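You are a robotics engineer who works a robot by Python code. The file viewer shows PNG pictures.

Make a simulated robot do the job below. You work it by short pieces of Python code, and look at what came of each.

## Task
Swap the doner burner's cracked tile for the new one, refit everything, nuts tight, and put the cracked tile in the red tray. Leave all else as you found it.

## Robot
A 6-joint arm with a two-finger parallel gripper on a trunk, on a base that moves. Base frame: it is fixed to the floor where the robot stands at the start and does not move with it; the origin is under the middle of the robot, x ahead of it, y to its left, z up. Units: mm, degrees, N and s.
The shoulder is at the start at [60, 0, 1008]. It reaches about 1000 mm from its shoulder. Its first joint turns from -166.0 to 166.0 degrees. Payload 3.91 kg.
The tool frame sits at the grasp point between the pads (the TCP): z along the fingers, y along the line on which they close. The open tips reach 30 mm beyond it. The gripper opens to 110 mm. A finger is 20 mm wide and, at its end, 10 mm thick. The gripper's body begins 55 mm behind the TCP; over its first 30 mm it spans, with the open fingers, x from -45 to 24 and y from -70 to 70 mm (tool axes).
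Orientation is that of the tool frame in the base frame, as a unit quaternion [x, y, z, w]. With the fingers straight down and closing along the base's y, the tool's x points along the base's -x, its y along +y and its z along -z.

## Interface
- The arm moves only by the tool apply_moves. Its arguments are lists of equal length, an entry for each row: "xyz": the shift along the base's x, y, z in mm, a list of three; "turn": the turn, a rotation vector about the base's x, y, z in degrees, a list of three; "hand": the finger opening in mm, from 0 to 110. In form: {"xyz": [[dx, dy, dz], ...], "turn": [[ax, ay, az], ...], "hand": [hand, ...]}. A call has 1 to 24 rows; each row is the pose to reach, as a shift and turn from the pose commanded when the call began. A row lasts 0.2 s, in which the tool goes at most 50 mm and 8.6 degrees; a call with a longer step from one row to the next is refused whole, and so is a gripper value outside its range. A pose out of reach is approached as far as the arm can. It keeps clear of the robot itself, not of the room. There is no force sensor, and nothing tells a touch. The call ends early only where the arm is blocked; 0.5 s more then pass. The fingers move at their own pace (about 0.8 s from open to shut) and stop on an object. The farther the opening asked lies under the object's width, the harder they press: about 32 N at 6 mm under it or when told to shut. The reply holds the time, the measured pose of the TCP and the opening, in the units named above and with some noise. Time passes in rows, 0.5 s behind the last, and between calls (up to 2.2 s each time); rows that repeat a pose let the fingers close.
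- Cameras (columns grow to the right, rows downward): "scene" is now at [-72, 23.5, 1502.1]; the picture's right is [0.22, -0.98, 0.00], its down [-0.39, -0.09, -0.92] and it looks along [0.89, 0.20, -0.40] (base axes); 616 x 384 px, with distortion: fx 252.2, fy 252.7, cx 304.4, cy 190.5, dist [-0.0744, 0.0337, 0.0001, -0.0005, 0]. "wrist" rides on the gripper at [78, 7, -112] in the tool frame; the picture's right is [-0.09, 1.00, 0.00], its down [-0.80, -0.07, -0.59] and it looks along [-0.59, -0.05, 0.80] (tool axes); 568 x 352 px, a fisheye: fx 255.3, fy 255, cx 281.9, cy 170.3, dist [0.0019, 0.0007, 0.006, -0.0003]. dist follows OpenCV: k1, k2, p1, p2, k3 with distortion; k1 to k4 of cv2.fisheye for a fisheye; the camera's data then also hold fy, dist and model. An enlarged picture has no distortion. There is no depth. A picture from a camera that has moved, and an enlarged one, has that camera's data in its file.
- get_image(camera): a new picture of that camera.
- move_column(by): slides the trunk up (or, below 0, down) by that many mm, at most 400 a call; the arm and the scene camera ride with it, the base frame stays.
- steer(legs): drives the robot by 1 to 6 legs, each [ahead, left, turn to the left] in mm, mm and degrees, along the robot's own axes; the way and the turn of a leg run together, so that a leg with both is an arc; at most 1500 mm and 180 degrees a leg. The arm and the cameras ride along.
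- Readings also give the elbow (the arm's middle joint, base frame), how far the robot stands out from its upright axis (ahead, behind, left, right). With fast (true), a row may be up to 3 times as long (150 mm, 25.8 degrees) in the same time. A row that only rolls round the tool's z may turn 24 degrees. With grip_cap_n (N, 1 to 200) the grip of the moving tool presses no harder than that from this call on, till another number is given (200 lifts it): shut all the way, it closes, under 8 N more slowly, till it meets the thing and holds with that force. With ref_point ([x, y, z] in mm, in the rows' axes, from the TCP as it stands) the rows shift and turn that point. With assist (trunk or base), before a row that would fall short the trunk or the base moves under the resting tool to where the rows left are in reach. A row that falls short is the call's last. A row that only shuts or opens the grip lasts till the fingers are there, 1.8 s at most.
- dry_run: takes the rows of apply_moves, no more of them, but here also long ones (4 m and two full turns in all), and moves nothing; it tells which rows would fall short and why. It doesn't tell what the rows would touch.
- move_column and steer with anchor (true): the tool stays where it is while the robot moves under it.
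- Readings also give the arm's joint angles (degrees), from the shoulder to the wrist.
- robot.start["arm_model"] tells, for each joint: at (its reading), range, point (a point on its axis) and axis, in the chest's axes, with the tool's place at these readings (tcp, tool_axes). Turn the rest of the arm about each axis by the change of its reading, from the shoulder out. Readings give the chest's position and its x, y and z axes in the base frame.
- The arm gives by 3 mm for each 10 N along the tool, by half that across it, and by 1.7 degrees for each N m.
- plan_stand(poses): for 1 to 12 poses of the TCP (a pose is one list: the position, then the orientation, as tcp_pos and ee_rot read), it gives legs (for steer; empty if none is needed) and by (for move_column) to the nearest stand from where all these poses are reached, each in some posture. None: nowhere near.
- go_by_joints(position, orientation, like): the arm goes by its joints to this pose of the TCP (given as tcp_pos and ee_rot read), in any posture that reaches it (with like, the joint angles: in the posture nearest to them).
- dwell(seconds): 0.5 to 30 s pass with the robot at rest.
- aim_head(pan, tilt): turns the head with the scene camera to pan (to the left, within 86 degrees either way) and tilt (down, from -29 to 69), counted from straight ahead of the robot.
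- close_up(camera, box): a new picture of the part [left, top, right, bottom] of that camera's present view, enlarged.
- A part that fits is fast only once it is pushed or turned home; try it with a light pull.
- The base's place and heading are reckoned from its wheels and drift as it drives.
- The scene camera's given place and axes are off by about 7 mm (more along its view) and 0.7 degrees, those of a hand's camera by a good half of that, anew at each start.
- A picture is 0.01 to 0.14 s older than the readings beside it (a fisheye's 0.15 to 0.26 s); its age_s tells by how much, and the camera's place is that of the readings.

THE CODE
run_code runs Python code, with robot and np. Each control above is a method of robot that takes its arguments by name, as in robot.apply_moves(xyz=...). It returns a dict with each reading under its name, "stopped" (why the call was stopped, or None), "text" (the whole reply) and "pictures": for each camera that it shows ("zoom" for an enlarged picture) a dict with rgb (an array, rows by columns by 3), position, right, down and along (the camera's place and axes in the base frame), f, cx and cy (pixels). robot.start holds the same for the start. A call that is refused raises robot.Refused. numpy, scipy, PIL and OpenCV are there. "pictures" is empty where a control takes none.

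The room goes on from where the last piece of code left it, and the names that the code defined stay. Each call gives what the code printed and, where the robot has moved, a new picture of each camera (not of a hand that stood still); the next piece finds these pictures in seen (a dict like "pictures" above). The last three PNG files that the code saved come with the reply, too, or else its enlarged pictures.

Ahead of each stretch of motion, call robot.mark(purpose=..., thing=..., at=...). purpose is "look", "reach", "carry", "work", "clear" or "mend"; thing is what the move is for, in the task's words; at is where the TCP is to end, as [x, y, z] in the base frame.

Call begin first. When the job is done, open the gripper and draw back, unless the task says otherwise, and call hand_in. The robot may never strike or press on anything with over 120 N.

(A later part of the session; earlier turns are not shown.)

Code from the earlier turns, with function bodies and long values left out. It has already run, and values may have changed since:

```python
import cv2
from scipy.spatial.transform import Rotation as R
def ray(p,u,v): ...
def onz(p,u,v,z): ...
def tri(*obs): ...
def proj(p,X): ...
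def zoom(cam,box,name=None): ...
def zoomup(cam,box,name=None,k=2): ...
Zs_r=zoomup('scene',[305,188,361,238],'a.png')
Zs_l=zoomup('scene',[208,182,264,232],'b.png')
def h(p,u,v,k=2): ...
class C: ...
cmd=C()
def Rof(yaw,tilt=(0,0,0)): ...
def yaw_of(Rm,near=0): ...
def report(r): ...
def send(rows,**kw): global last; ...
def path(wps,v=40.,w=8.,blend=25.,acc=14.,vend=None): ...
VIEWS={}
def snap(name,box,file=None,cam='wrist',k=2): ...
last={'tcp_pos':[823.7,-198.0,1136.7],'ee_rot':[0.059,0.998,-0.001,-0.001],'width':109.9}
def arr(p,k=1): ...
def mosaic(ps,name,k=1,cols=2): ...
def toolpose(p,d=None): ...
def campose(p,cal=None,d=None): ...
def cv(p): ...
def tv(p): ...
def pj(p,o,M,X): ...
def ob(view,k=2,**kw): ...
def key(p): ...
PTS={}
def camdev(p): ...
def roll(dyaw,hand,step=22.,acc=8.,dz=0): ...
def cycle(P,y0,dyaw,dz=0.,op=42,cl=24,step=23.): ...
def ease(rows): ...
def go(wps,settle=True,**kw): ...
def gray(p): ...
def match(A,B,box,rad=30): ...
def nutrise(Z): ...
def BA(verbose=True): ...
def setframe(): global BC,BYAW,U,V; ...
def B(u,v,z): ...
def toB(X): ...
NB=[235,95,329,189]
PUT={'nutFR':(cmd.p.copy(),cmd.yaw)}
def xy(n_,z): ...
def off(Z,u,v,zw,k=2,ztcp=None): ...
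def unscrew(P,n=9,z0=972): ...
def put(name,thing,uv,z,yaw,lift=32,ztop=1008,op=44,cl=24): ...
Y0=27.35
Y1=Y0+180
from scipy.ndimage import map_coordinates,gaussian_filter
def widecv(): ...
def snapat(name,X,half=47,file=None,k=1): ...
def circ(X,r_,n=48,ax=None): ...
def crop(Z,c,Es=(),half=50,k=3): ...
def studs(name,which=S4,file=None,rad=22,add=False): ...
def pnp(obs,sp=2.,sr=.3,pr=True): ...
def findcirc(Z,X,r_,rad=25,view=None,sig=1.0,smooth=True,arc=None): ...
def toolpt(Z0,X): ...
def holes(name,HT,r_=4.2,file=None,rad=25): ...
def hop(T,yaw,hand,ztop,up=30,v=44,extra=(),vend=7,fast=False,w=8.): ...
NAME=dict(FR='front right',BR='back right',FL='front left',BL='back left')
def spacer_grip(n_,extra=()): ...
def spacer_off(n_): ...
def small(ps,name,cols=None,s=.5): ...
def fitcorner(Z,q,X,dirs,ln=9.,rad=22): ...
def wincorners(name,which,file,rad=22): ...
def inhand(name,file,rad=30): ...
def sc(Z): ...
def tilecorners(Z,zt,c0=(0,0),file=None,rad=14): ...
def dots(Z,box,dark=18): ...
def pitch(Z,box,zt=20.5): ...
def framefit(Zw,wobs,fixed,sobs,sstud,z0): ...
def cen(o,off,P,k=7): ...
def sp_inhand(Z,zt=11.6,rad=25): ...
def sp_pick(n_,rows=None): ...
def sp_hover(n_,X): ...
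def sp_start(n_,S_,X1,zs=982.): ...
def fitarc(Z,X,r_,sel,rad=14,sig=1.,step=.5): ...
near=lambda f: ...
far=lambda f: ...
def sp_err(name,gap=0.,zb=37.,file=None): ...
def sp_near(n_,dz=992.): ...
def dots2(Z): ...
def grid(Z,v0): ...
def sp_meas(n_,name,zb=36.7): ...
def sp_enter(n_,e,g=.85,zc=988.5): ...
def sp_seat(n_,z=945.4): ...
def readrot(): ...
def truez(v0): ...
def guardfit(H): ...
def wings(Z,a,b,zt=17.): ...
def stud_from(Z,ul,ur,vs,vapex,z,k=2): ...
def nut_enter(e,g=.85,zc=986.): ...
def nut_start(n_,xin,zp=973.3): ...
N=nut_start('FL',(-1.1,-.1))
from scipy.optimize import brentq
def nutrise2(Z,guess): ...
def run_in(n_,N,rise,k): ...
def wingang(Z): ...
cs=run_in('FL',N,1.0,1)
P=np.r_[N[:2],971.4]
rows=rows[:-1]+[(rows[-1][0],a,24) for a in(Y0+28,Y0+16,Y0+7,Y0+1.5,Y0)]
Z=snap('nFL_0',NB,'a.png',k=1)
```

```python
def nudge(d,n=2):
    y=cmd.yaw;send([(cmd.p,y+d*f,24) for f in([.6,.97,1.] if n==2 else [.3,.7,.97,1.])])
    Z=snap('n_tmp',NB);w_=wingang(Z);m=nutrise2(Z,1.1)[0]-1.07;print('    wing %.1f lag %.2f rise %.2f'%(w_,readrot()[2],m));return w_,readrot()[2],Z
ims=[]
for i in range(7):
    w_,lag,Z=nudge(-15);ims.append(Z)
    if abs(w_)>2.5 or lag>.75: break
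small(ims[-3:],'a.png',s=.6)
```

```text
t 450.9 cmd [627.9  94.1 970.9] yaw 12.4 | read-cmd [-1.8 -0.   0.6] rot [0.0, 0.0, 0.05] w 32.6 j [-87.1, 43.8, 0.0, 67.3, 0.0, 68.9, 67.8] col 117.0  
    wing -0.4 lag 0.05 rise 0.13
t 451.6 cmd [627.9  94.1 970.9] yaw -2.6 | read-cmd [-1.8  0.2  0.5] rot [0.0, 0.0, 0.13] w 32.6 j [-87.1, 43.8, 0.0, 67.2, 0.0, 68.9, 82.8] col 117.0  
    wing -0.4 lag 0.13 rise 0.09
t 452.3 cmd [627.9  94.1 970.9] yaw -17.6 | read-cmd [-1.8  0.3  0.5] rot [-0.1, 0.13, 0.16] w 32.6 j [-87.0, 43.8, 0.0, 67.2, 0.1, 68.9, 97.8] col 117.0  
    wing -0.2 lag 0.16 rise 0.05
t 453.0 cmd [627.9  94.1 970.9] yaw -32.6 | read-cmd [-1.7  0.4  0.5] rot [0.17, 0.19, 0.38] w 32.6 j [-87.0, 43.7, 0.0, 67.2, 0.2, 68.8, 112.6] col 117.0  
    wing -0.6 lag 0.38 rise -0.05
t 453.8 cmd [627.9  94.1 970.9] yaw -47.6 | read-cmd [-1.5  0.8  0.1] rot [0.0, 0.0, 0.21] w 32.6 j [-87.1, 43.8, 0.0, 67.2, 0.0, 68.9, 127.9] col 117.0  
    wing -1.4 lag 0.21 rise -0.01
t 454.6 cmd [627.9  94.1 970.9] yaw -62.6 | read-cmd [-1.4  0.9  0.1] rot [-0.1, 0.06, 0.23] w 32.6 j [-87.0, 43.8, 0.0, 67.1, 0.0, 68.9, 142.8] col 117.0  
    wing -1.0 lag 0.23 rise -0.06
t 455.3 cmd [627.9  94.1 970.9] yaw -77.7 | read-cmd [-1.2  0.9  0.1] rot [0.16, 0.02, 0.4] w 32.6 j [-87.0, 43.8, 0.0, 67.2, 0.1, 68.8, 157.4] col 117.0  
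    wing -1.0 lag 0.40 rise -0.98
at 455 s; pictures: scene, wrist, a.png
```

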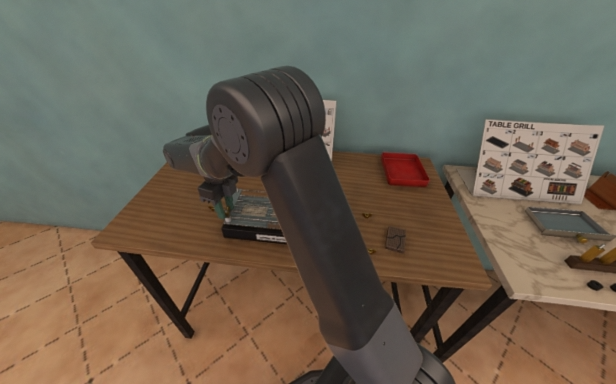

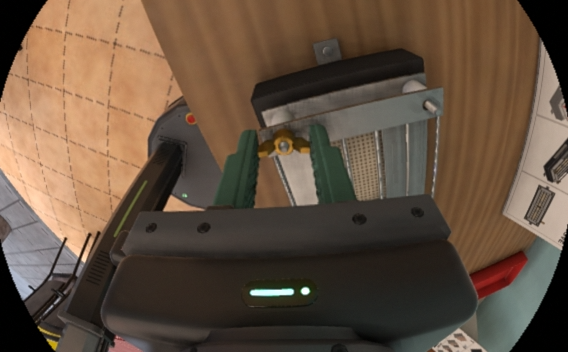

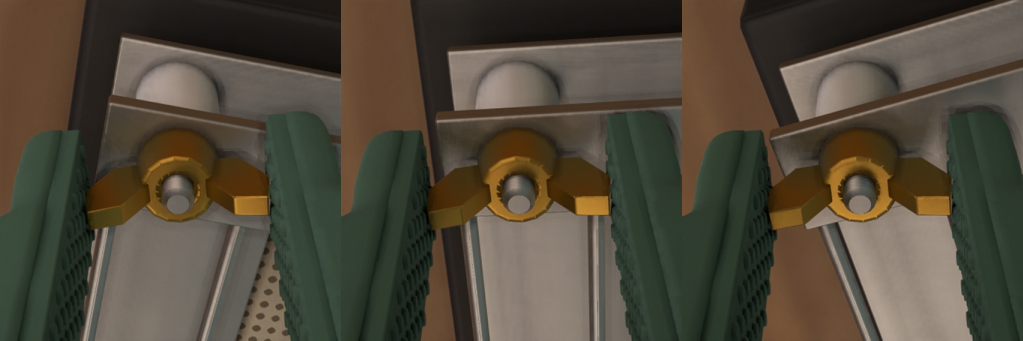

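```python
y=cmd.yaw+180;P=cmd.p.copy()
send([(P,cmd.yaw,42)]+[(P,cmd.yaw+a,42) for a in roll(180,42,step=23,acc=8)]+[(P,y,24)])
ims=[]
for i in range(8):
    w_,lag,Z=nudge(-15);ims.append(Z)
    if abs(w_+.8)>2.5 or lag>.8: break
small(ims[-3:],'a.png',s=.6)
```

```text
t 459.0 cmd [627.9  94.1 970.9] yaw 102.3 | read-cmd [-1.1  0.3  0.1] rot [-0.16, -0.02, -0.01] w 32.6 j [-87.0, 43.9, 0.0, 67.0, 0.0, 69.1, -22.1] col 117.0  
t 459.8 cmd [627.9  94.1 970.9] yaw 87.3 | read-cmd [-1.1  0.3  0.1] rot [-0.32, 0.17, 0.38] w 32.6 j [-87.0, 44.0, 0.0, 66.9, 0.1, 69.4, -7.5] col 117.0  
    wing -1.0 lag 0.38 rise -0.22
t 460.5 cmd [627.9  94.1 970.9] yaw 72.3 | read-cmd [-1.1  0.3  0.1] rot [-0.23, 0.12, 0.4] w 32.6 j [-87.0, 43.9, 0.0, 67.0, 0.0, 69.3, 7.5] col 117.0  
    wing -1.4 lag 0.40 rise -0.43
t 461.3 cmd [627.9  94.1 970.9] yaw 57.3 | read-cmd [-1.2  0.4  0. ] rot [-0.16, 0.05, 0.39] w 32.6 j [-87.1, 43.9, 0.0, 67.1, 0.0, 69.1, 22.6] col 117.0  
    wing -2.0 lag 0.39 rise -0.23
t 462.1 cmd [627.9  94.1 970.9] yaw 42.3 | read-cmd [-1.2  0.3  0.1] rot [-0.3, 0.13, 0.72] w 32.6 j [-87.0, 43.9, 0.0, 67.0, 0.2, 69.3, 37.2] col 117.0  
    wing -5.6 lag 0.72 rise -0.16
at 462 s; pictures: scene, wrist, a.png
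```

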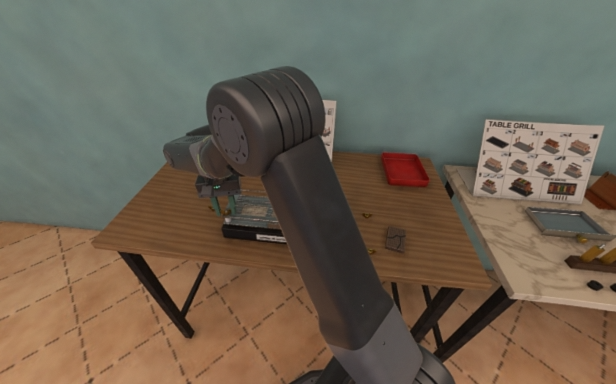

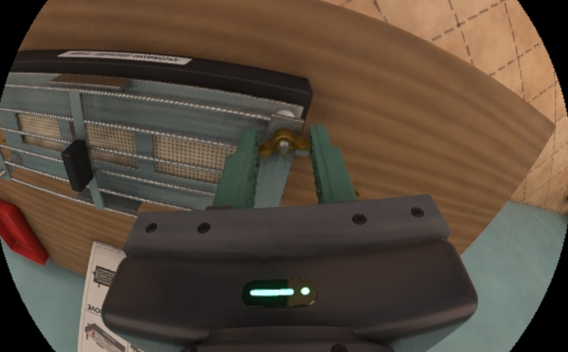

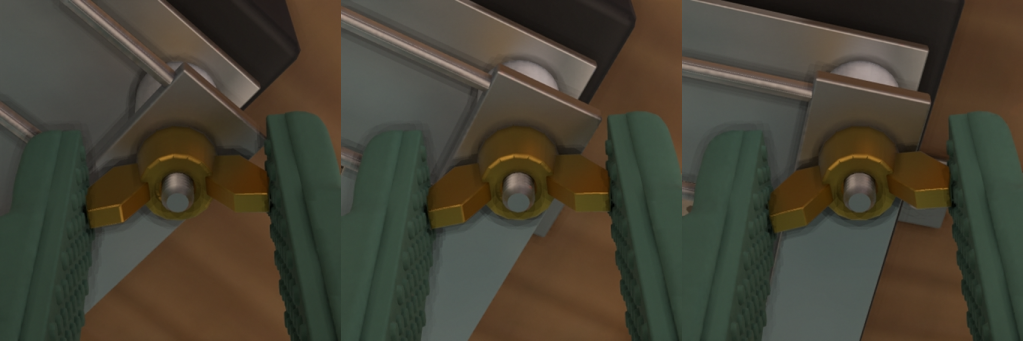

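```python
def gauge(Z,zh=None,a0=None):
    "height of the wing tops over the stud tip, from the lit front edges of the wings"
    q=tv(Z);zt=(zh or Z['cmd'][0][2]+.3)-951.6;c,E,_=findcirc(Z,[0,0,zt],2.,rad=45,view=q);S0=onz(q,*c,zt)
    G=gray(Z);G=gaussian_filter(G,.8)-gaussian_filter(G,3);best=[]
    for a in (np.arange(-25,5,.2) if a0 is None else np.arange(a0-2,a0+2,.1)):
        Rz=R.from_euler('z',a,degrees=True);P0=Rz.apply([[1.75,y_,0] for y_ in np.r_[np.linspace(-15,-10.5,12),np.linspace(10.5,15,12)]])+S0
        for dz in np.arange(-5.5,-1,.04):
            uv=proj(q,P0+[0,0,dz]);v_=map_coordinates(G,[uv[:,1],uv[:,0]],order=1);best.append((np.sqrt(max(v_[:12].mean(),0)*max(v_[12:].mean(),0)),a,dz))
    b=max(best);return round(-b[2],2),round(b[1],1),round(float(b[0]),1)
for nm,zh in(('fr_at',971.6),('fr_above',1004.3),('br_above',992.8),('fl_above',993.5),('bl_above',992.2),('nFL_1.5',None),('nFL_1.0',None),('nFL_0.5',None),('nFL_0',None)): print(nm,gauge(VIEWS[nm],zh,-.5))
print('now',gauge(VIEWS['n_tmp'],None,-5.6))
w_,lag,Z=nudge(-10);print('nut angle',cmd.yaw+lag-w_,gauge(Z,None,w_));arr(Z).save('a.png')
```

```text
fr_at (np.float64(2.14), np.float64(0.3), 12.5)
fr_above (np.float64(2.22), np.float64(-0.4), 13.8)
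br_above (np.float64(2.1), np.float64(0.1), 14.8)
fl_above (np.float64(2.34), np.float64(0.0), 10.0)
bl_above (np.float64(2.22), np.float64(0.2), 14.0)
nFL_1.5 (np.float64(3.86), np.float64(-0.9), 9.4)
nFL_1.0 (np.float64(3.34), np.float64(-0.7), 8.9)
nFL_0.5 (np.float64(2.94), np.float64(-0.4), 9.9)
nFL_0 (np.float64(2.38), np.float64(-0.5), 8.0)
now (np.float64(1.9), np.float64(-5.0), 9.6)
t 463.0 cmd [627.9  94.1 970.9] yaw 32.3 | read-cmd [-1.1  0.3  0.1] rot [-0.14, 0.08, 0.42] w 32.1 j [-87.0, 43.8, 0.0, 67.2, 0.1, 68.9, 47.6] col 117.0  
    wing -11.8 lag 0.42 rise -0.26
nut angle 44.57261103822965 (np.float64(1.9), np.float64(-11.3), 11.0)
at 463 s; pictures: scene, wrist, a.png
```

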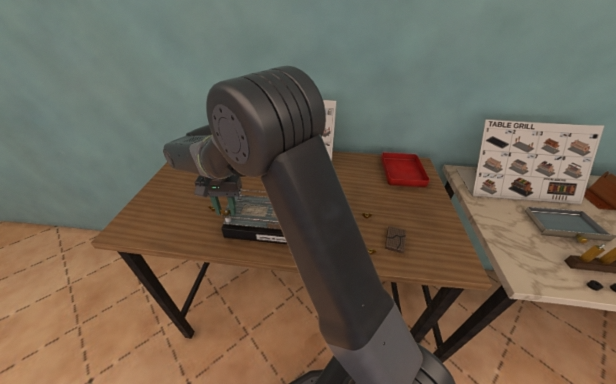

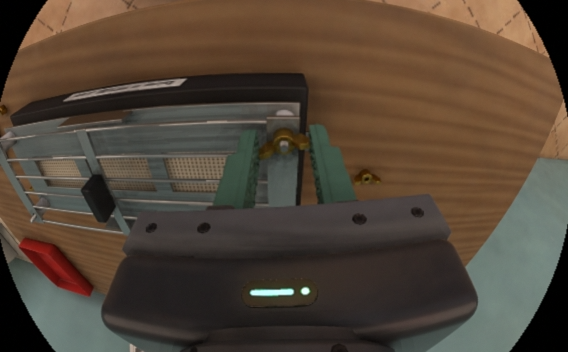

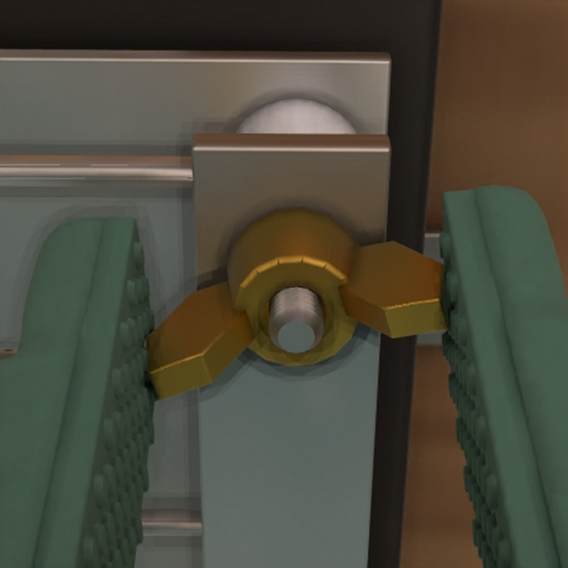

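```python
WA=dict(FR=7.7,BR=-2.8,FL=-1.9,BL=-1.6);WX=dict(FR=1.95+.6,BR=0,FL=0,BL=.6)
def nut_fetch(n_,prev):
    robot.mark(purpose='clear',thing=NAME[prev]+' wing nut',at=(cmd.p+[0,0,45]).tolist())
    send([(cmd.p,cmd.yaw,44)]);Zd=snap('n%s_done'%prev,NB)
    P0,y0=PUT['nut'+n_];y=y0-WA[n_];T=P0+Rof(y0).apply([WX[n_],0,0]);T[2]=882.8
    robot.mark(purpose='reach',thing=NAME[n_]+' wing nut',at=T.tolist());p=cmd.p.copy()
    send(path([(np.r_[p[:2],1018],cmd.yaw,44),(np.r_[T[:2],1020],y-(45 if np.linalg.norm(T[:2]-p[:2])<250 else 15),44),(np.r_[T[:2],940],y,44),(T,y,44)],v=44,w=20,acc=13,vend=4,blend=20)+[(T,y,24)],fast=True)
    assert 31<last['width']<34.5
    Zp=snap('n%s_pick'%n_,NB);Xb=fitarc(Zp,[0,0,34.3],7.3,near(.6),rad=28)[0][:2]-[.7,.1];print('nut in hand',Xb)
    robot.mark(purpose='carry',thing=NAME[n_]+' wing nut',at=xy(n_,975).tolist())
    p=cmd.p.copy();T=xy(n_,989.5)-Rof(Y1).apply([Xb[0],0,0])+np.array(ADJ[n_])
    send(ease(path([(np.r_[p[:2],1014],y,24),(np.r_[T[:2],1018],Y1,24),(T,Y1,24)],v=34,acc=7,vend=3,blend=15)))
    Z=snap('n%s_h'%n_,NB);z=truez(98 if n_[1]=='L' else -98);print(z,'rim',fitarc(Z,[0,0,34.3],7.3,near(.6),rad=28)[0],'far rim',fitarc(Z,[-1,0,25.3],6.3,far(.6),rad=28)[0])
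    mosaic([crop(Z,np.array([300,200]),half=100,k=3),dict(rgb=cv2.resize(Zd['rgb'],(300,300),interpolation=cv2.INTER_AREA))],'a.png');return Z
ADJ=dict(BL=(.7,0,0),BR=(-.2,0,0),FR=(-.3,-.3,0))
Z=nut_fetch('BL','FL')
```

```text
t 463.8 cmd [627.9  94.1 970.9] yaw 32.3 | read-cmd [ 0.4 -0.7 -1.3] rot [-0.03, 0.11, 0.17] w 44.2 j [-86.9, 43.8, 0.0, 67.2, 0.1, 68.9, 47.6] col 117.0  
t 468.1 cmd [668.1 229.2 882.8] yaw 208.8 | read-cmd [-0.6 -0.   0.5] rot [0.25, -0.05, 0.02] w 32.5 j [-85.7, 67.9, 0.0, 34.7, 0.0, 77.0, -129.9] col 117.0  
nut in hand [-2.2  -0.58]
t 471.4 cmd [722.3 143.3 989.5] yaw 207.3 | read-cmd [-1.4  0.4  0.4] rot [-0.14, 0.08, 0.08] w 32.5 j [-79.5, 52.8, 0.0, 47.3, 0.1, 79.9, -134.6] col 117.0  
(np.float64(991.2596046865726), (73, [4.032, 4.035])) rim [-1.44 -0.42 34.3 ] far rim [-3.46 -0.41 25.3 ]
at 471 s; pictures: scene, wrist, a.png
```

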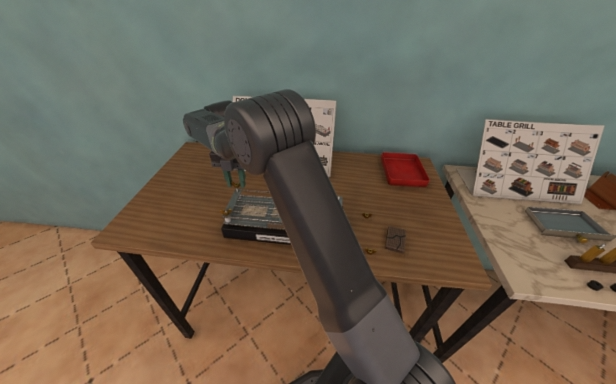

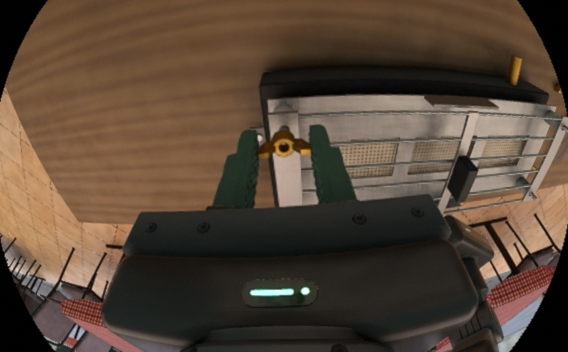

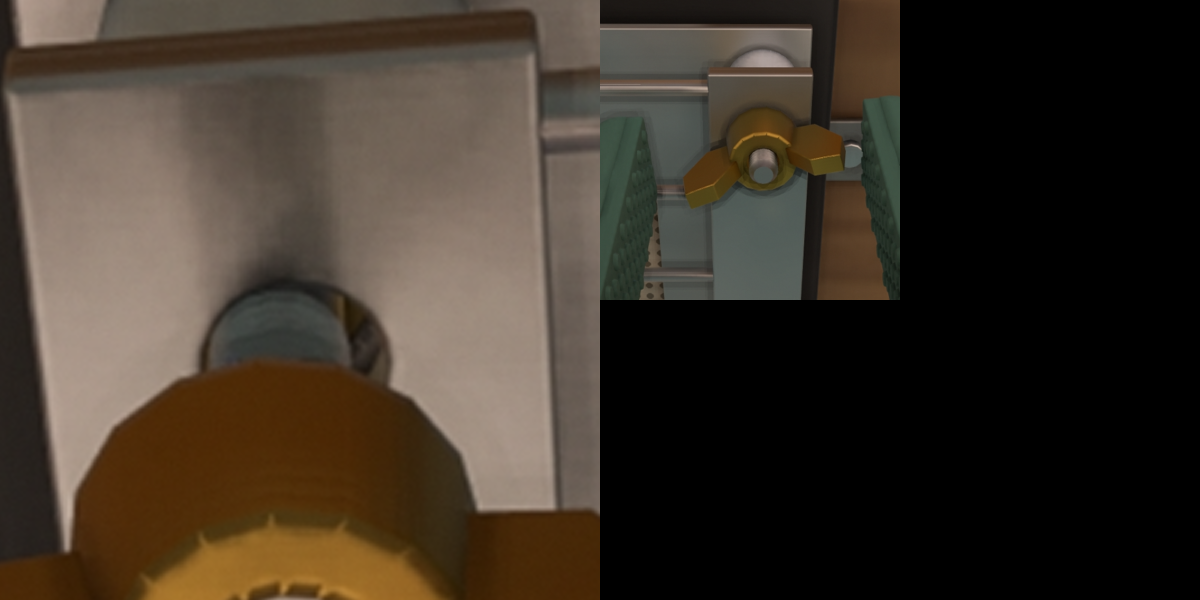

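```python
Sx,wd=stud_from(Z,269.3,316.7,218.3,197,990.2,k=1);print(Sx,wd)
Xb,Eb,_=fitarc(Z,[0,0,34.3],7.3,near(.6),rad=28);Xt,Et,_=fitarc(Z,[-1,0,25.3],6.3,far(.6),rad=28)
e=Sx-(Xb[:2]-[.7,.1]);print('err',e)
mosaic([crop(Z,np.array([296,290]),[Eb,Et],half=170,k=2),crop(VIEWS['nFL_h'],np.array([296,290]),half=170,k=2)],'a.png')
```

```text
[-3.23 -0.31] 5.865795707020853
err [-1.09  0.21]
at 471 s; pictures: a.png
```

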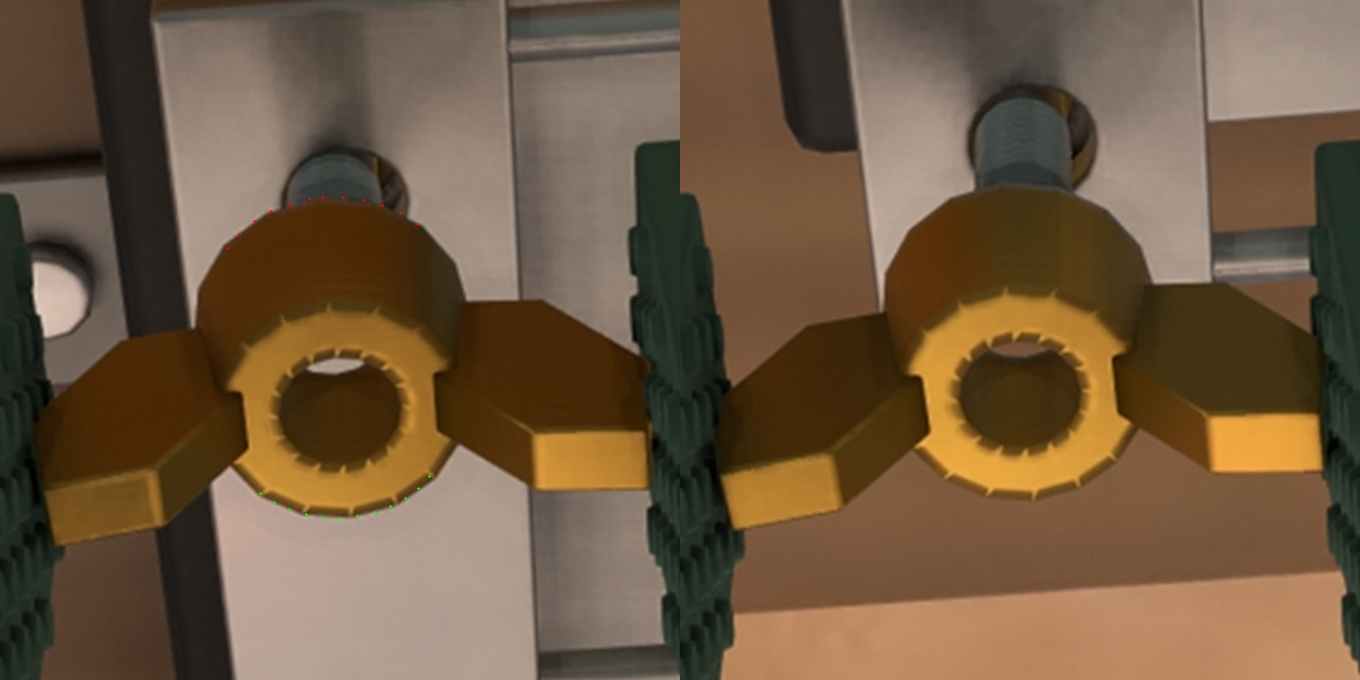

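```python
nut_enter(e,g=.8)
def nut_check(n_,box):
    Zs=snap('s_tmp',box,cam='scene');q=sc(Zs);z=cmd.p[2]+.3
    Es=[proj(q,circ(xy(n_,z_),r_))+[1.5,.4] for z_,r_ in((936.7,4.2),(z-34.3,7.))]
    c=proj(q,xy(n_,950))[0];mosaic([crop(Zs,c,Es,half=45,k=4),crop(snap('n_tmp',NB),np.array([296,290]),half=180,k=1)],'a.png')
nut_check('BL',[208,162,264,212])
```

```text
t 472.9 cmd [721.6 142.7 982. ] yaw 207.3 | read-cmd [-0.2 -1.2  1.2] rot [-0.17, 0.2, 0.19] w 32.5 j [-79.5, 53.0, 0.0, 47.9, 0.2, 79.1, -134.7] col 117.0
at 473 s; pictures: scene, wrist, a.png
```

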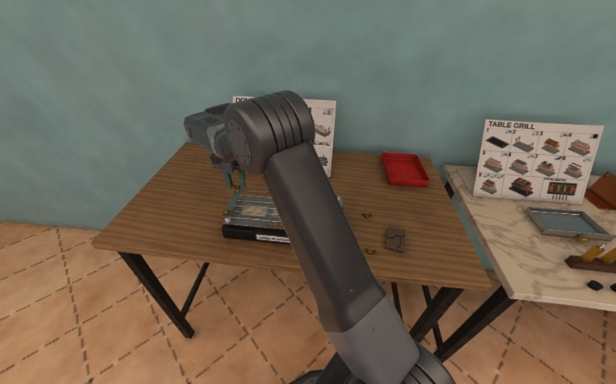

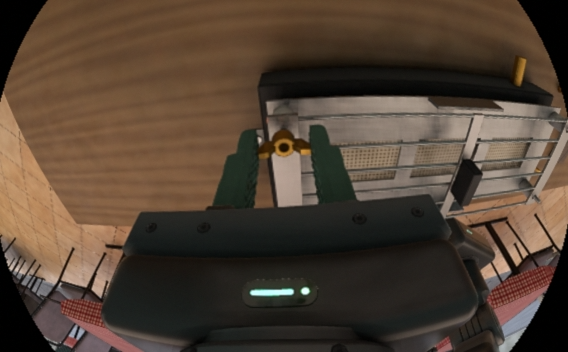

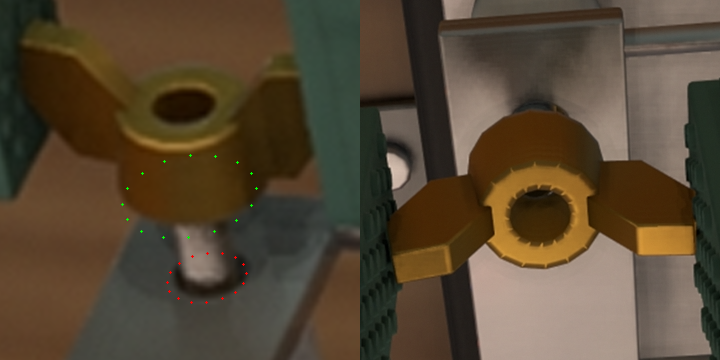

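```python
send(path([(np.r_[cmd.p[:2],977.],Y1,24)],v=3,acc=2,vend=1))
nut_check('BL',[208,162,264,212])
```

```text
t 473.6 cmd [721.6 142.7 977. ] yaw 207.3 | read-cmd [-0.4  1.2  0.7] rot [-0.17, 0.2, 0.08] w 32.5 j [-79.5, 53.2, 0.0, 48.3, 0.2, 78.5, -134.7] col 117.0
at 474 s; pictures: scene, wrist, a.png
```

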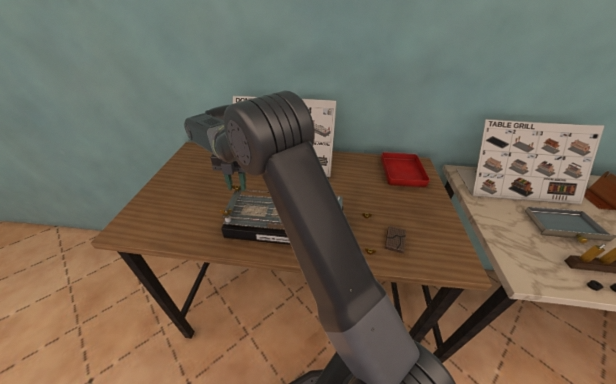

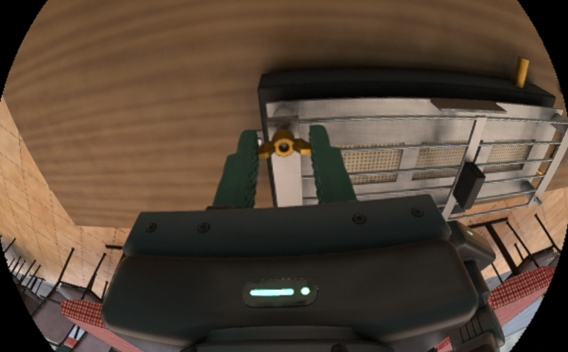

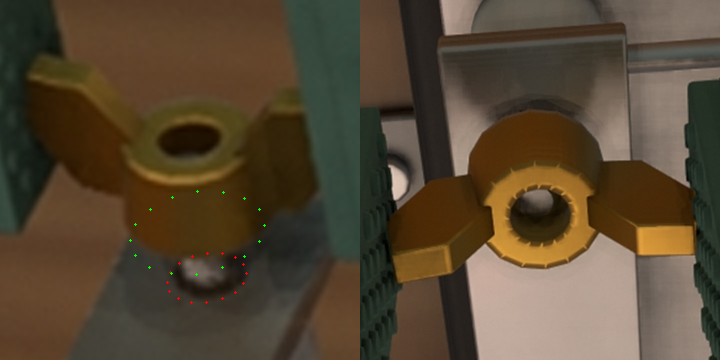

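```python
def gauge(Z,g0,zh=None,a0=None):
    q=tv(Z);zt=(zh or Z['cmd'][0][2]+.8)-951.6;c,E,_=findcirc(Z,[0,0,zt],2.,rad=30,view=q);S0=onz(q,*c,zt)
    G=gray(Z);G=gaussian_filter(G,.8)-gaussian_filter(G,3);best=[]
    for a in (np.arange(-18,5,.25) if a0 is None else np.arange(a0-2,a0+2,.1)):
        Rz=R.from_euler('z',a,degrees=True);P0=Rz.apply([[1.75,y_,0] for y_ in np.r_[np.linspace(-15,-10.5,12),np.linspace(10.5,15,12)]])+S0
        dzs=np.arange(-g0-1.5,-g0+1.5,.04);uv=proj(q,(P0[None]+dzs[:,None,None]*np.array([0,0,1.])).reshape(-1,3));v_=map_coordinates(G,[uv[:,1],uv[:,0]],order=1).reshape(len(dzs),24)
        s_=np.sqrt(np.maximum(v_[:,:12].mean(1),0)*np.maximum(v_[:,12:].mean(1),0));i=s_.argmax();best.append((s_[i],a,dzs[i]))
    b=max(best);return round(float(-b[2]),2),round(float(b[1]),1),round(float(b[0]),1),crop(Z,np.array([296,315]),[E],half=160,k=1)
print('FL for reference',gauge(VIEWS['nFL_1'],5.9)[:3],gauge(VIEWS['nFL_3.0'],5.4)[:3])
def run_in(n_,N,g,k):
    cs=[]
    for i in range(k):
        send(ease(cycle(np.r_[N[:2],971.0+g-2.4],Y1,-180,dz=-.7)));g-=.5
        m,a,s_,cr=gauge(snap('n_tmp',NB),g);cs.append(cr);print('   expected %.2f measured %.2f wing %.1f'%(g,m,a),s_)
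        if abs(m-g)>.4 or abs(a)>4.5: print('off');break
    return g,cs
N=nut_start('BL',(-1.5,-.4),zp=972.3)
g,a,s_,cr=gauge(snap('nBL_1',NB),5.9);print(g,a,s_);cs=[cr]
if abs(g-5.9)<.3:
    g,c2=run_in('BL',N,g,7);cs+=c2
small(cs,'a.png',s=.6)
```

```text
FL for reference (6.04, -1.5, 7.8) (5.46, -1.8, 8.5)
t 476.9 cmd [718.6 142.1 972.3] yaw 27.3 | read-cmd [-0.8  0.1  2.9] rot [-0.3, 0.28, -0.06] w 32.5 j [-79.8, 53.3, 0.0, 48.8, 0.2, 78.1, 45.7] col 117.0  
5.88 0.0 9.9
t 483.2 cmd [720.1 142.4 973.8] yaw 27.3 | read-cmd [-2.1 -0.6  1.2] rot [-0.03, 0.11, -0.06] w 32.5 j [-79.7, 53.2, 0.0, 49.0, 0.0, 77.7, 45.8] col 117.0  
   expected 5.38 measured 5.36 wing 0.2 10.8
t 489.3 cmd [720.1 142.4 973.3] yaw 27.3 | read-cmd [-1.2 -0.2  0.5] rot [-0.22, 0.42, -0.28] w 32.5 j [-79.6, 53.4, 0.0, 48.5, 0.3, 78.3, 45.8] col 117.0  
   expected 4.88 measured 4.94 wing 0.2 10.0
t 495.5 cmd [720.1 142.4 972.8] yaw 27.3 | read-cmd [-2.8 -1.4 -0.6] rot [-0.05, 0.22, -0.28] w 32.5 j [-79.7, 53.3, 0.0, 49.1, 0.2, 77.7, 46.0] col 117.0  
   expected 4.38 measured 4.28 wing 0.5 11.7
t 501.7 cmd [720.1 142.4 972.3] yaw 27.3 | read-cmd [-0.6 -1.4  0. ] rot [-0.17, 0.2, 0.06] w 32.5 j [-79.7, 53.4, 0.0, 48.9, 0.2, 77.8, 45.5] col 117.0  
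   expected 3.88 measured 3.78 wing 0.8 10.6
t 507.8 cmd [720.1 142.4 971.8] yaw 27.3 | read-cmd [-0.6 -1.4  0. ] rot [-0.28, 0.17, -0.06] w 32.5 j [-79.7, 53.4, 0.0, 48.9, 0.1, 77.8, 45.7] col 117.0  
   expected 3.38 measured 3.28 wing 1.2 10.0
t 513.6 cmd [720.1 142.4 971.3] yaw 27.3 | read-cmd [-0.8 -0.9  1. ] rot [-0.28, 0.17, 0.19] w 32.5 j [-79.7, 53.6, 0.0, 48.7, 0.1, 77.9, 45.5] col 117.0  
   expected 2.88 measured 2.78 wing 1.5 9.9
t 519.6 cmd [720.1 142.4 970.8] yaw 27.3 | read-cmd [-0.5 -0.9  1.1] rot [0.03, 0.36, -0.06] w 32.5 j [-79.7, 53.4, 0.0, 49.0, 0.2, 77.5, 45.6] col 117.0  
   expected 2.38 measured 2.28 wing 1.2 10.0
at 520 s; pictures: scene, wrist, a.png
```

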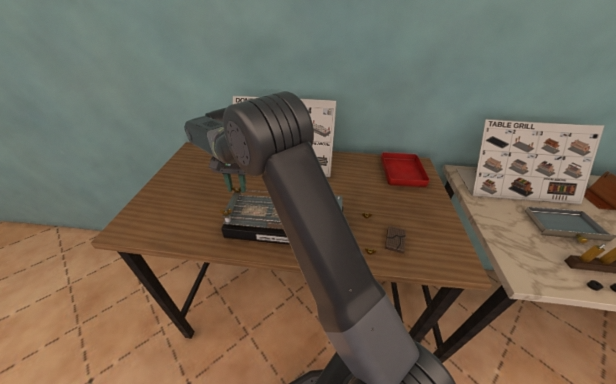

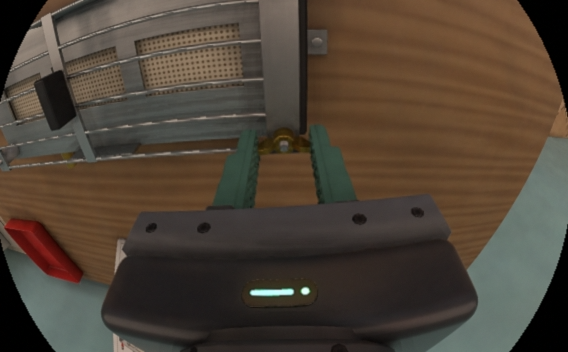

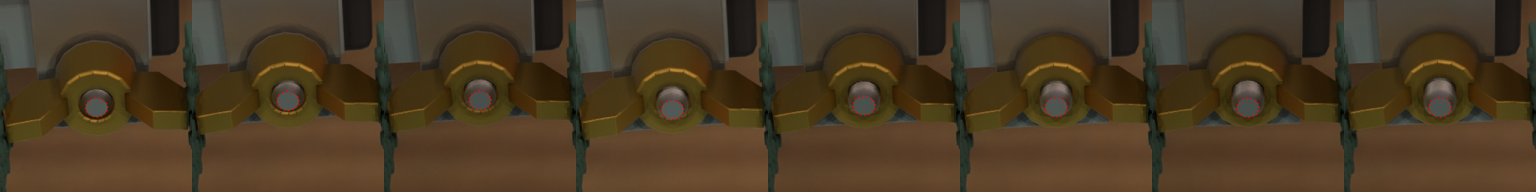

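```python
def tighten(n_,N,first=140):
    w0=gauge(VIEWS['n_tmp'],2.3)[1]
    rows=cycle(np.r_[N[:2],971.0],Y1,-(first-25),dz=-.3);P=rows[-1][0];y=Y1-first
    send(rows[:-1]+[(P,y+a,24) for a in(24,13,5,.6,0)])
    for i in range(6):
        Z=snap('n_tmp',NB);m,a,s_,cr=gauge(Z,2.);w_=wingang(Z);print('   yaw %.0f height %.2f wing %.1f / %.1f (was %.1f) lag %.2f'%(cmd.yaw,m,a,w_,w0,readrot()[2]),s_)
        if w_<w0-5.5: break
        y=cmd.yaw;d=-15 if w_>w0-2.5 else -9;send([(cmd.p,y+d*f,24) for f in(.6,.97,1.)])
    arr(Z).save('a.png')
tighten('BL',N)
```

```text
t 525.7 cmd [720.1 142.4 970.7] yaw 67.3 | read-cmd [-0.5 -1.2  1.1] rot [-0.22, 0.13, -0.1] w 32.5 j [-79.7, 53.6, 0.0, 49.0, 0.0, 77.8, 5.7] col 117.0  
   yaw 67 height 1.94 wing 1.2 / 1.0 (was 1.2) lag -0.10 12.4
t 526.5 cmd [720.1 142.4 970.7] yaw 52.3 | read-cmd [-0.8 -1.1  1. ] rot [-0.2, 0.16, 0.11] w 32.5 j [-79.7, 53.4, 0.0, 49.2, 0.0, 77.5, 20.5] col 117.0  
   yaw 52 height 1.82 wing 1.2 / 1.2 (was 1.2) lag 0.11 9.9
t 527.3 cmd [720.1 142.4 970.7] yaw 37.3 | read-cmd [-0.9 -0.8  1. ] rot [-0.54, 0.18, 0.21] w 32.5 j [-79.7, 53.6, 0.0, 48.8, 0.2, 77.9, 35.4] col 117.0  
   yaw 37 height 1.82 wing 1.5 / 0.8 (was 1.2) lag 0.21 12.0
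t 528.7 cmd [720.1 142.4 970.7] yaw 22.3 | read-cmd [-0.7  0.5 -0.7] rot [-0.02, 0.11, 0.38] w 32.4 j [-79.6, 53.5, 0.0, 49.0, 0.1, 77.4, 50.2] col 117.0  
   yaw 22 height 1.78 wing -9.2 / -9.6 (was 1.2) lag 0.38 12.3
at 529 s; pictures: scene, wrist, a.png
```

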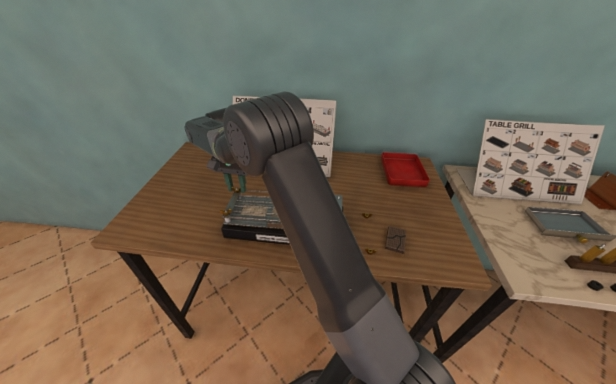

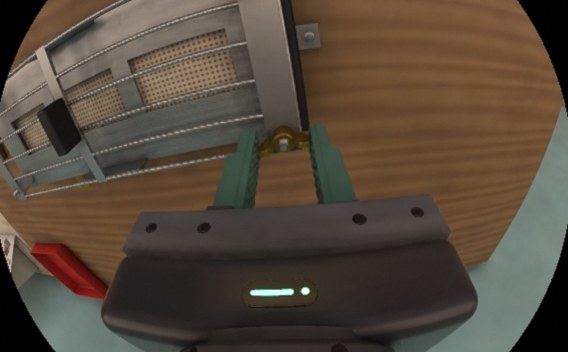

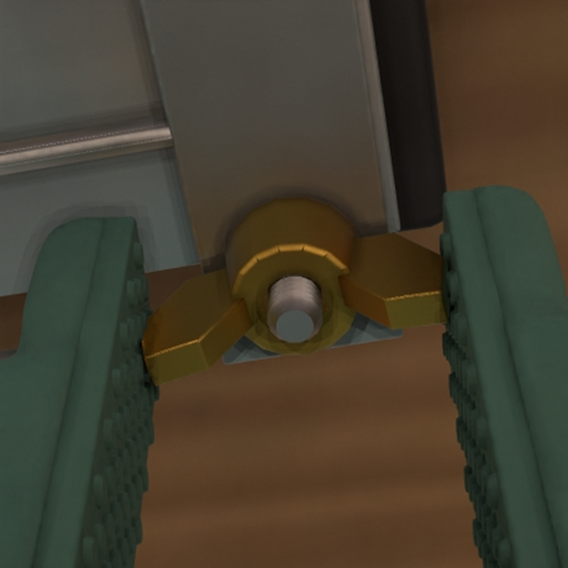

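```python
WX['BR']=-.7
Z=nut_fetch('BR','BL')
```

```text
t 529.7 cmd [720.1 142.4 970.7] yaw 22.3 | read-cmd [-1.4  0.1  1.1] rot [0.0, 0.0, -0.09] w 44.4 j [-79.8, 53.3, 0.0, 49.2, 0.1, 77.5, 50.8] col 117.0  
t 534.4 cmd [ 938.3 -232.9  882.8] yaw 205.8 | read-cmd [-0.7  1.2 -0.2] rot [0.2, 0.16, -0.26] w 32.6 j [-40.2, 44.9, 0.0, 82.8, 0.3, 52.2, -172.3] col 117.0  
nut in hand [-0.08 -0.47]
t 537.9 cmd [ 871.4 -151.   989.5] yaw 207.3 | read-cmd [-0.7 -1.2  0.2] rot [-0.14, 0.08, -0.28] w 32.6 j [-52.0, 34.6, 0.0, 80.0, -0.1, 65.4, -161.7] col 117.0  
(np.float64(990.1931699194607), (73, [4.055, 4.054])) rim [ 0.68 -0.41 34.3 ] far rim [-1.6  -0.33 25.3 ]
at 538 s; pictures: scene, wrist, a.png
```

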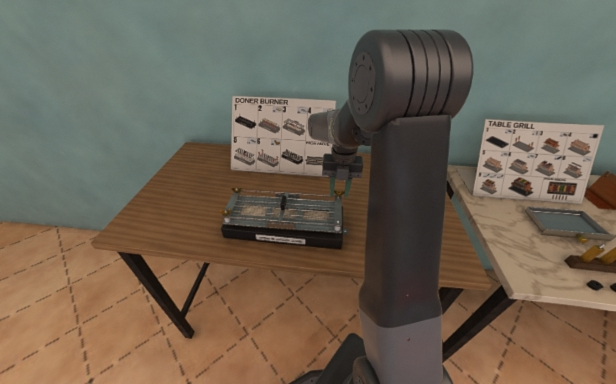

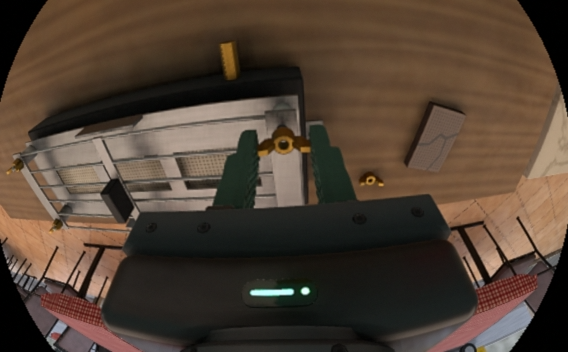

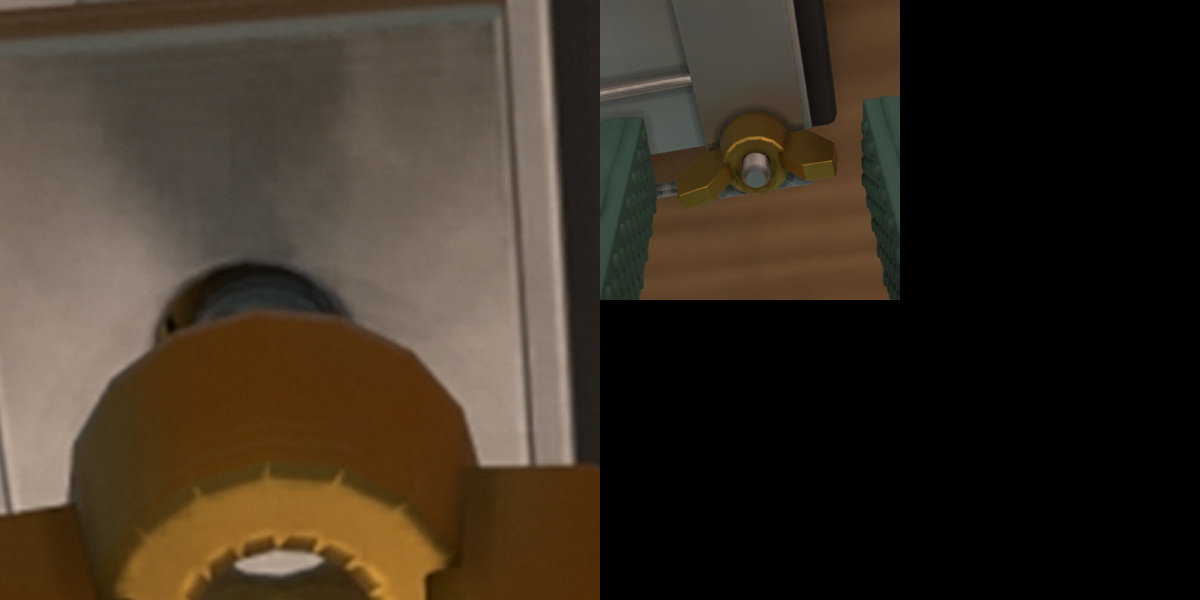

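```python
Sx,wd=stud_from(Z,266,313.7,210,192.3,989.8,k=1);print(Sx,wd)
Xb=fitarc(Z,[0,0,34.3],7.3,near(.6),rad=28)[0];e=Sx-(Xb[:2]-[.7,.1]);print('err',e)
assert np.linalg.norm(e)<3
nut_enter(e,g=.85)
nut_check('BR',[312,172,368,222])
```

```text
[-2.36 -0.59] 5.867119636579236
err [-2.34 -0.08]
t 539.2 cmd [ 869.6 -151.9  982. ] yaw 207.3 | read-cmd [ 0.2 -1.1  1.8] rot [-0.14, 0.08, -0.28] w 32.6 j [-52.1, 34.8, 0.0, 80.9, -0.1, 64.3, -161.6] col 117.0
at 539 s; pictures: scene, wrist, a.png
```

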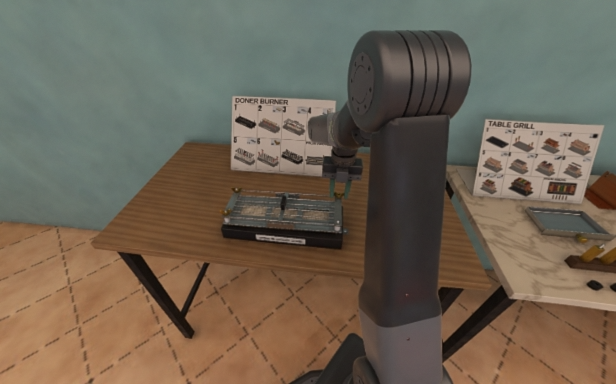

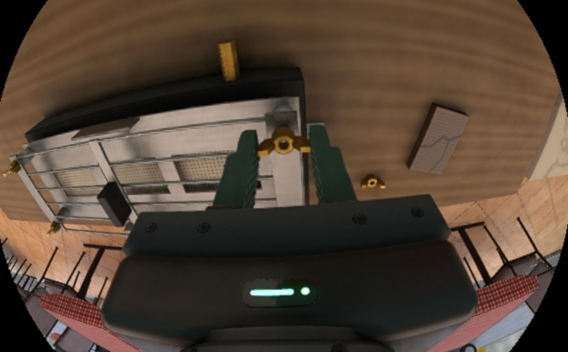

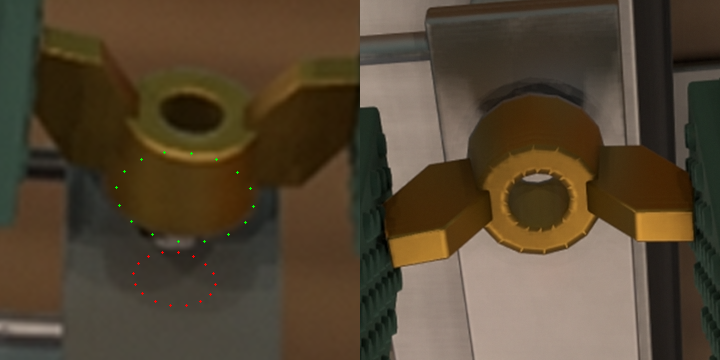

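```python
Zn=snap('s_r_now',[305,188,361,238],cam='scene');mosaic([Zs_r,Zn],'a.png',cols=2)
Zn2=snap('s_l_now',[208,182,264,232],cam='scene');mosaic([Zs_l,Zn2],'b.png',cols=2)
q=sc(Zn)
for nm,box in(('bolt',(385,310,425,345)),('body corner',(350,335,395,384)),('frame corner',(335,335,375,362)),('bar corner',(335,290,375,312))): print(nm,match(Zs_r,Zn,box,rad=20))
```

```text
bolt (array([0.56, 0.22]), 0.9776641130447388)
body corner (array([  4.01, -15.35]), 0.8701180219650269)
frame corner (array([  4.62, -15.  ]), 0.9681791663169861)
bar corner (array([  2.48, -14.67]), 0.9043907523155212)
at 539 s; pictures: a.png, b.png
```

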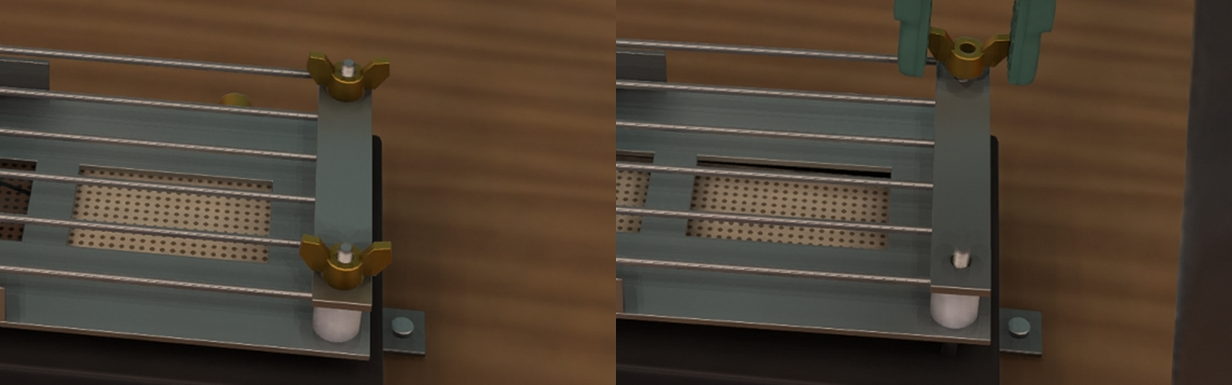

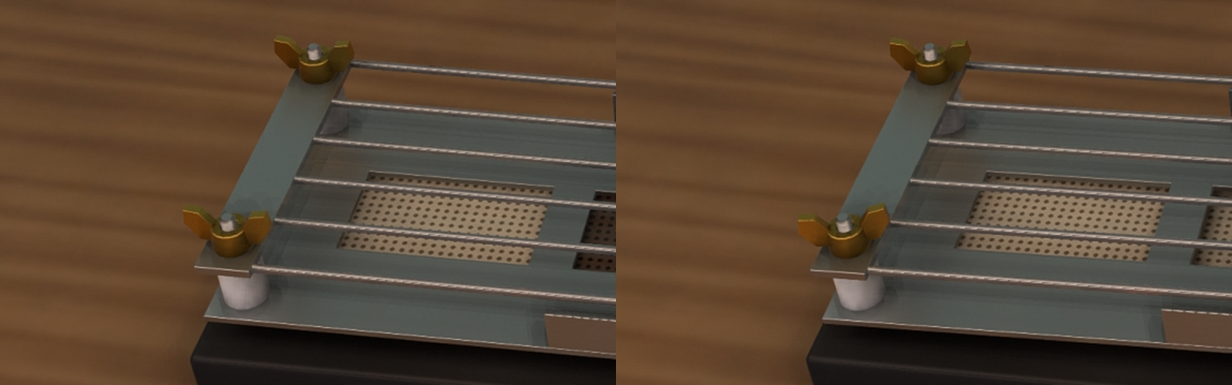

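```python
Z=VIEWS['n_tmp']
print(truez(-98))
o=[]
for n_ in('FR',):
    print(n_,proj(widecv(),PTS[n_]))
print('rim',fitarc(Z,[0,0,34.3],7.3,near(.6),rad=28)[0],'far',fitarc(Z,[-1,0,25.3],6.3,far(.6),rad=28)[0])
Zh=VIEWS['nBR_h']
for zz in(943,944,945,946):
    f=lambda x:proj(tv(Zh),circ(np.array([x,-.6,989.8-zz]),3.,200))[:,1].min()-192.3
    print(zz,round(brentq(f,-8,8),2),end='; ')
Zs=snap('s_tmp',[312,172,368,222],cam='scene');c=proj(sc(Zs),xy('BR',950))[0]
mosaic([crop(Z,np.array([292,270]),half=100,k=3),crop(Zs,c,[proj(sc(Zs),circ(xy('BR',945),4.2))+[.6,.2]],half=50,k=6)],'a.png')
```

```text
(np.float64(983.6377033916858), (79, [4.041, 4.028]))
FR [[293.29 238.4 ]]
rim [ 0.67 -0.31 34.3 ] far [-1.6  -0.33 25.3 ]
943 0.05; 944 0.54; 945 1.03; 946 1.53;
at 539 s; pictures: a.png
```

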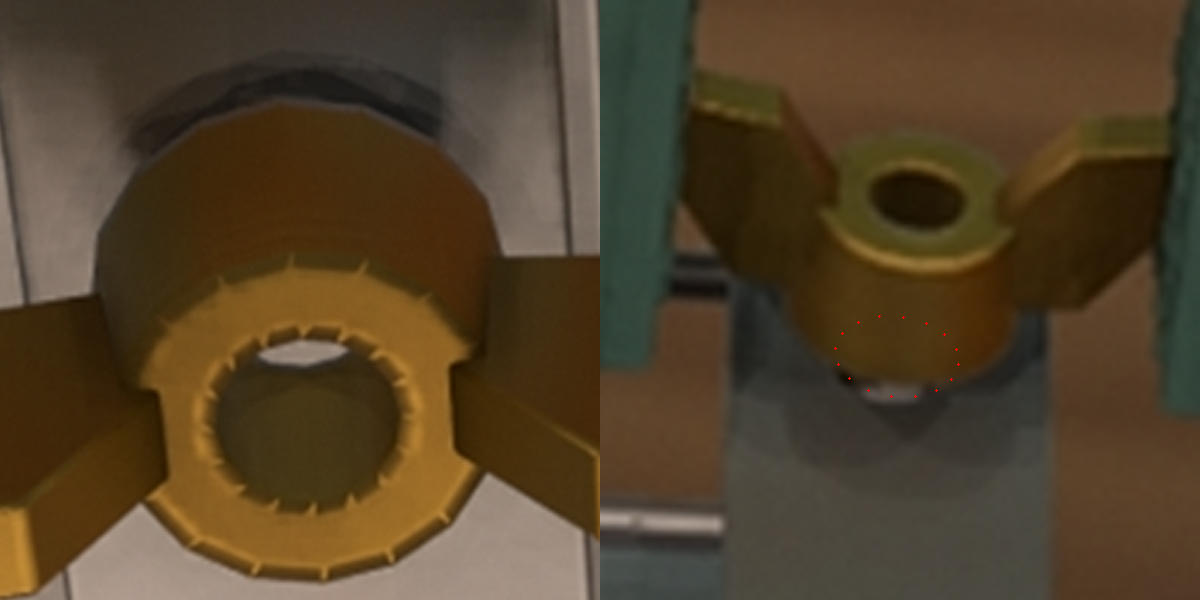

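```python
robot.mark(purpose='mend',thing='back right wing nut',at=xy('BR',979).tolist())
T=cmd.p+Rof(Y1).apply([.8,0,0]);T[2]=979.3
send(path([(T,Y1,24)],v=2,acc=2,vend=1))
z,info=truez(-98);print('true z',z)
assert z<982.2
send([(T,Y1,44)]);Zd=snap('nBR_parked',NB);PBR=T.copy()
NAX={'FL':np.array([627.7,94.1]),'BL':np.array([720.0,142.3])}
T=np.r_[NAX['BL'],971.0];p=cmd.p.copy()
robot.mark(purpose='mend',thing='back left wing nut',at=T.tolist())
send(ease(path([(np.r_[p[:2],1030],Y1,44),(np.r_[T[:2],1028],40,44),(np.r_[T[:2],1000],32,44),(T,32,44)],v=42,w=20,acc=12,vend=5,blend=20)),fast=True)
Z=snap('n_tmp',NB);print(gauge(Z,1.8,a0=0)[:3]);small([Zd,Z],'a.png',s=.7)
```

```text
t 539.7 cmd [ 870.3 -151.5  979.3] yaw 207.3 | read-cmd [-0.1  0.1  0.7] rot [-0.14, 0.08, -0.28] w 32.6 j [-52.0, 35.0, 0.0, 81.0, -0.1, 63.9, -161.7] col 117.0  
true z 981.0620431163212
t 540.5 cmd [ 870.3 -151.5  979.3] yaw 207.3 | read-cmd [-1.7 -0.5 -0.4] rot [-0.25, 0.06, 0.19] w 43.5 j [-52.1, 35.1, 0.0, 81.0, -0.1, 63.9, -162.2] col 117.0  
t 544.1 cmd [720.  142.3 971. ] yaw 32.0 | read-cmd [-1.5  0.9 -0.7] rot [-0.16, -0.28, 0.05] w 43.5 j [-79.9, 53.3, 0.0, 49.3, -0.3, 77.3, 41.2] col 117.0  
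(1.86, 0.2, 10.4)
at 544 s; pictures: scene, wrist, a.png
```

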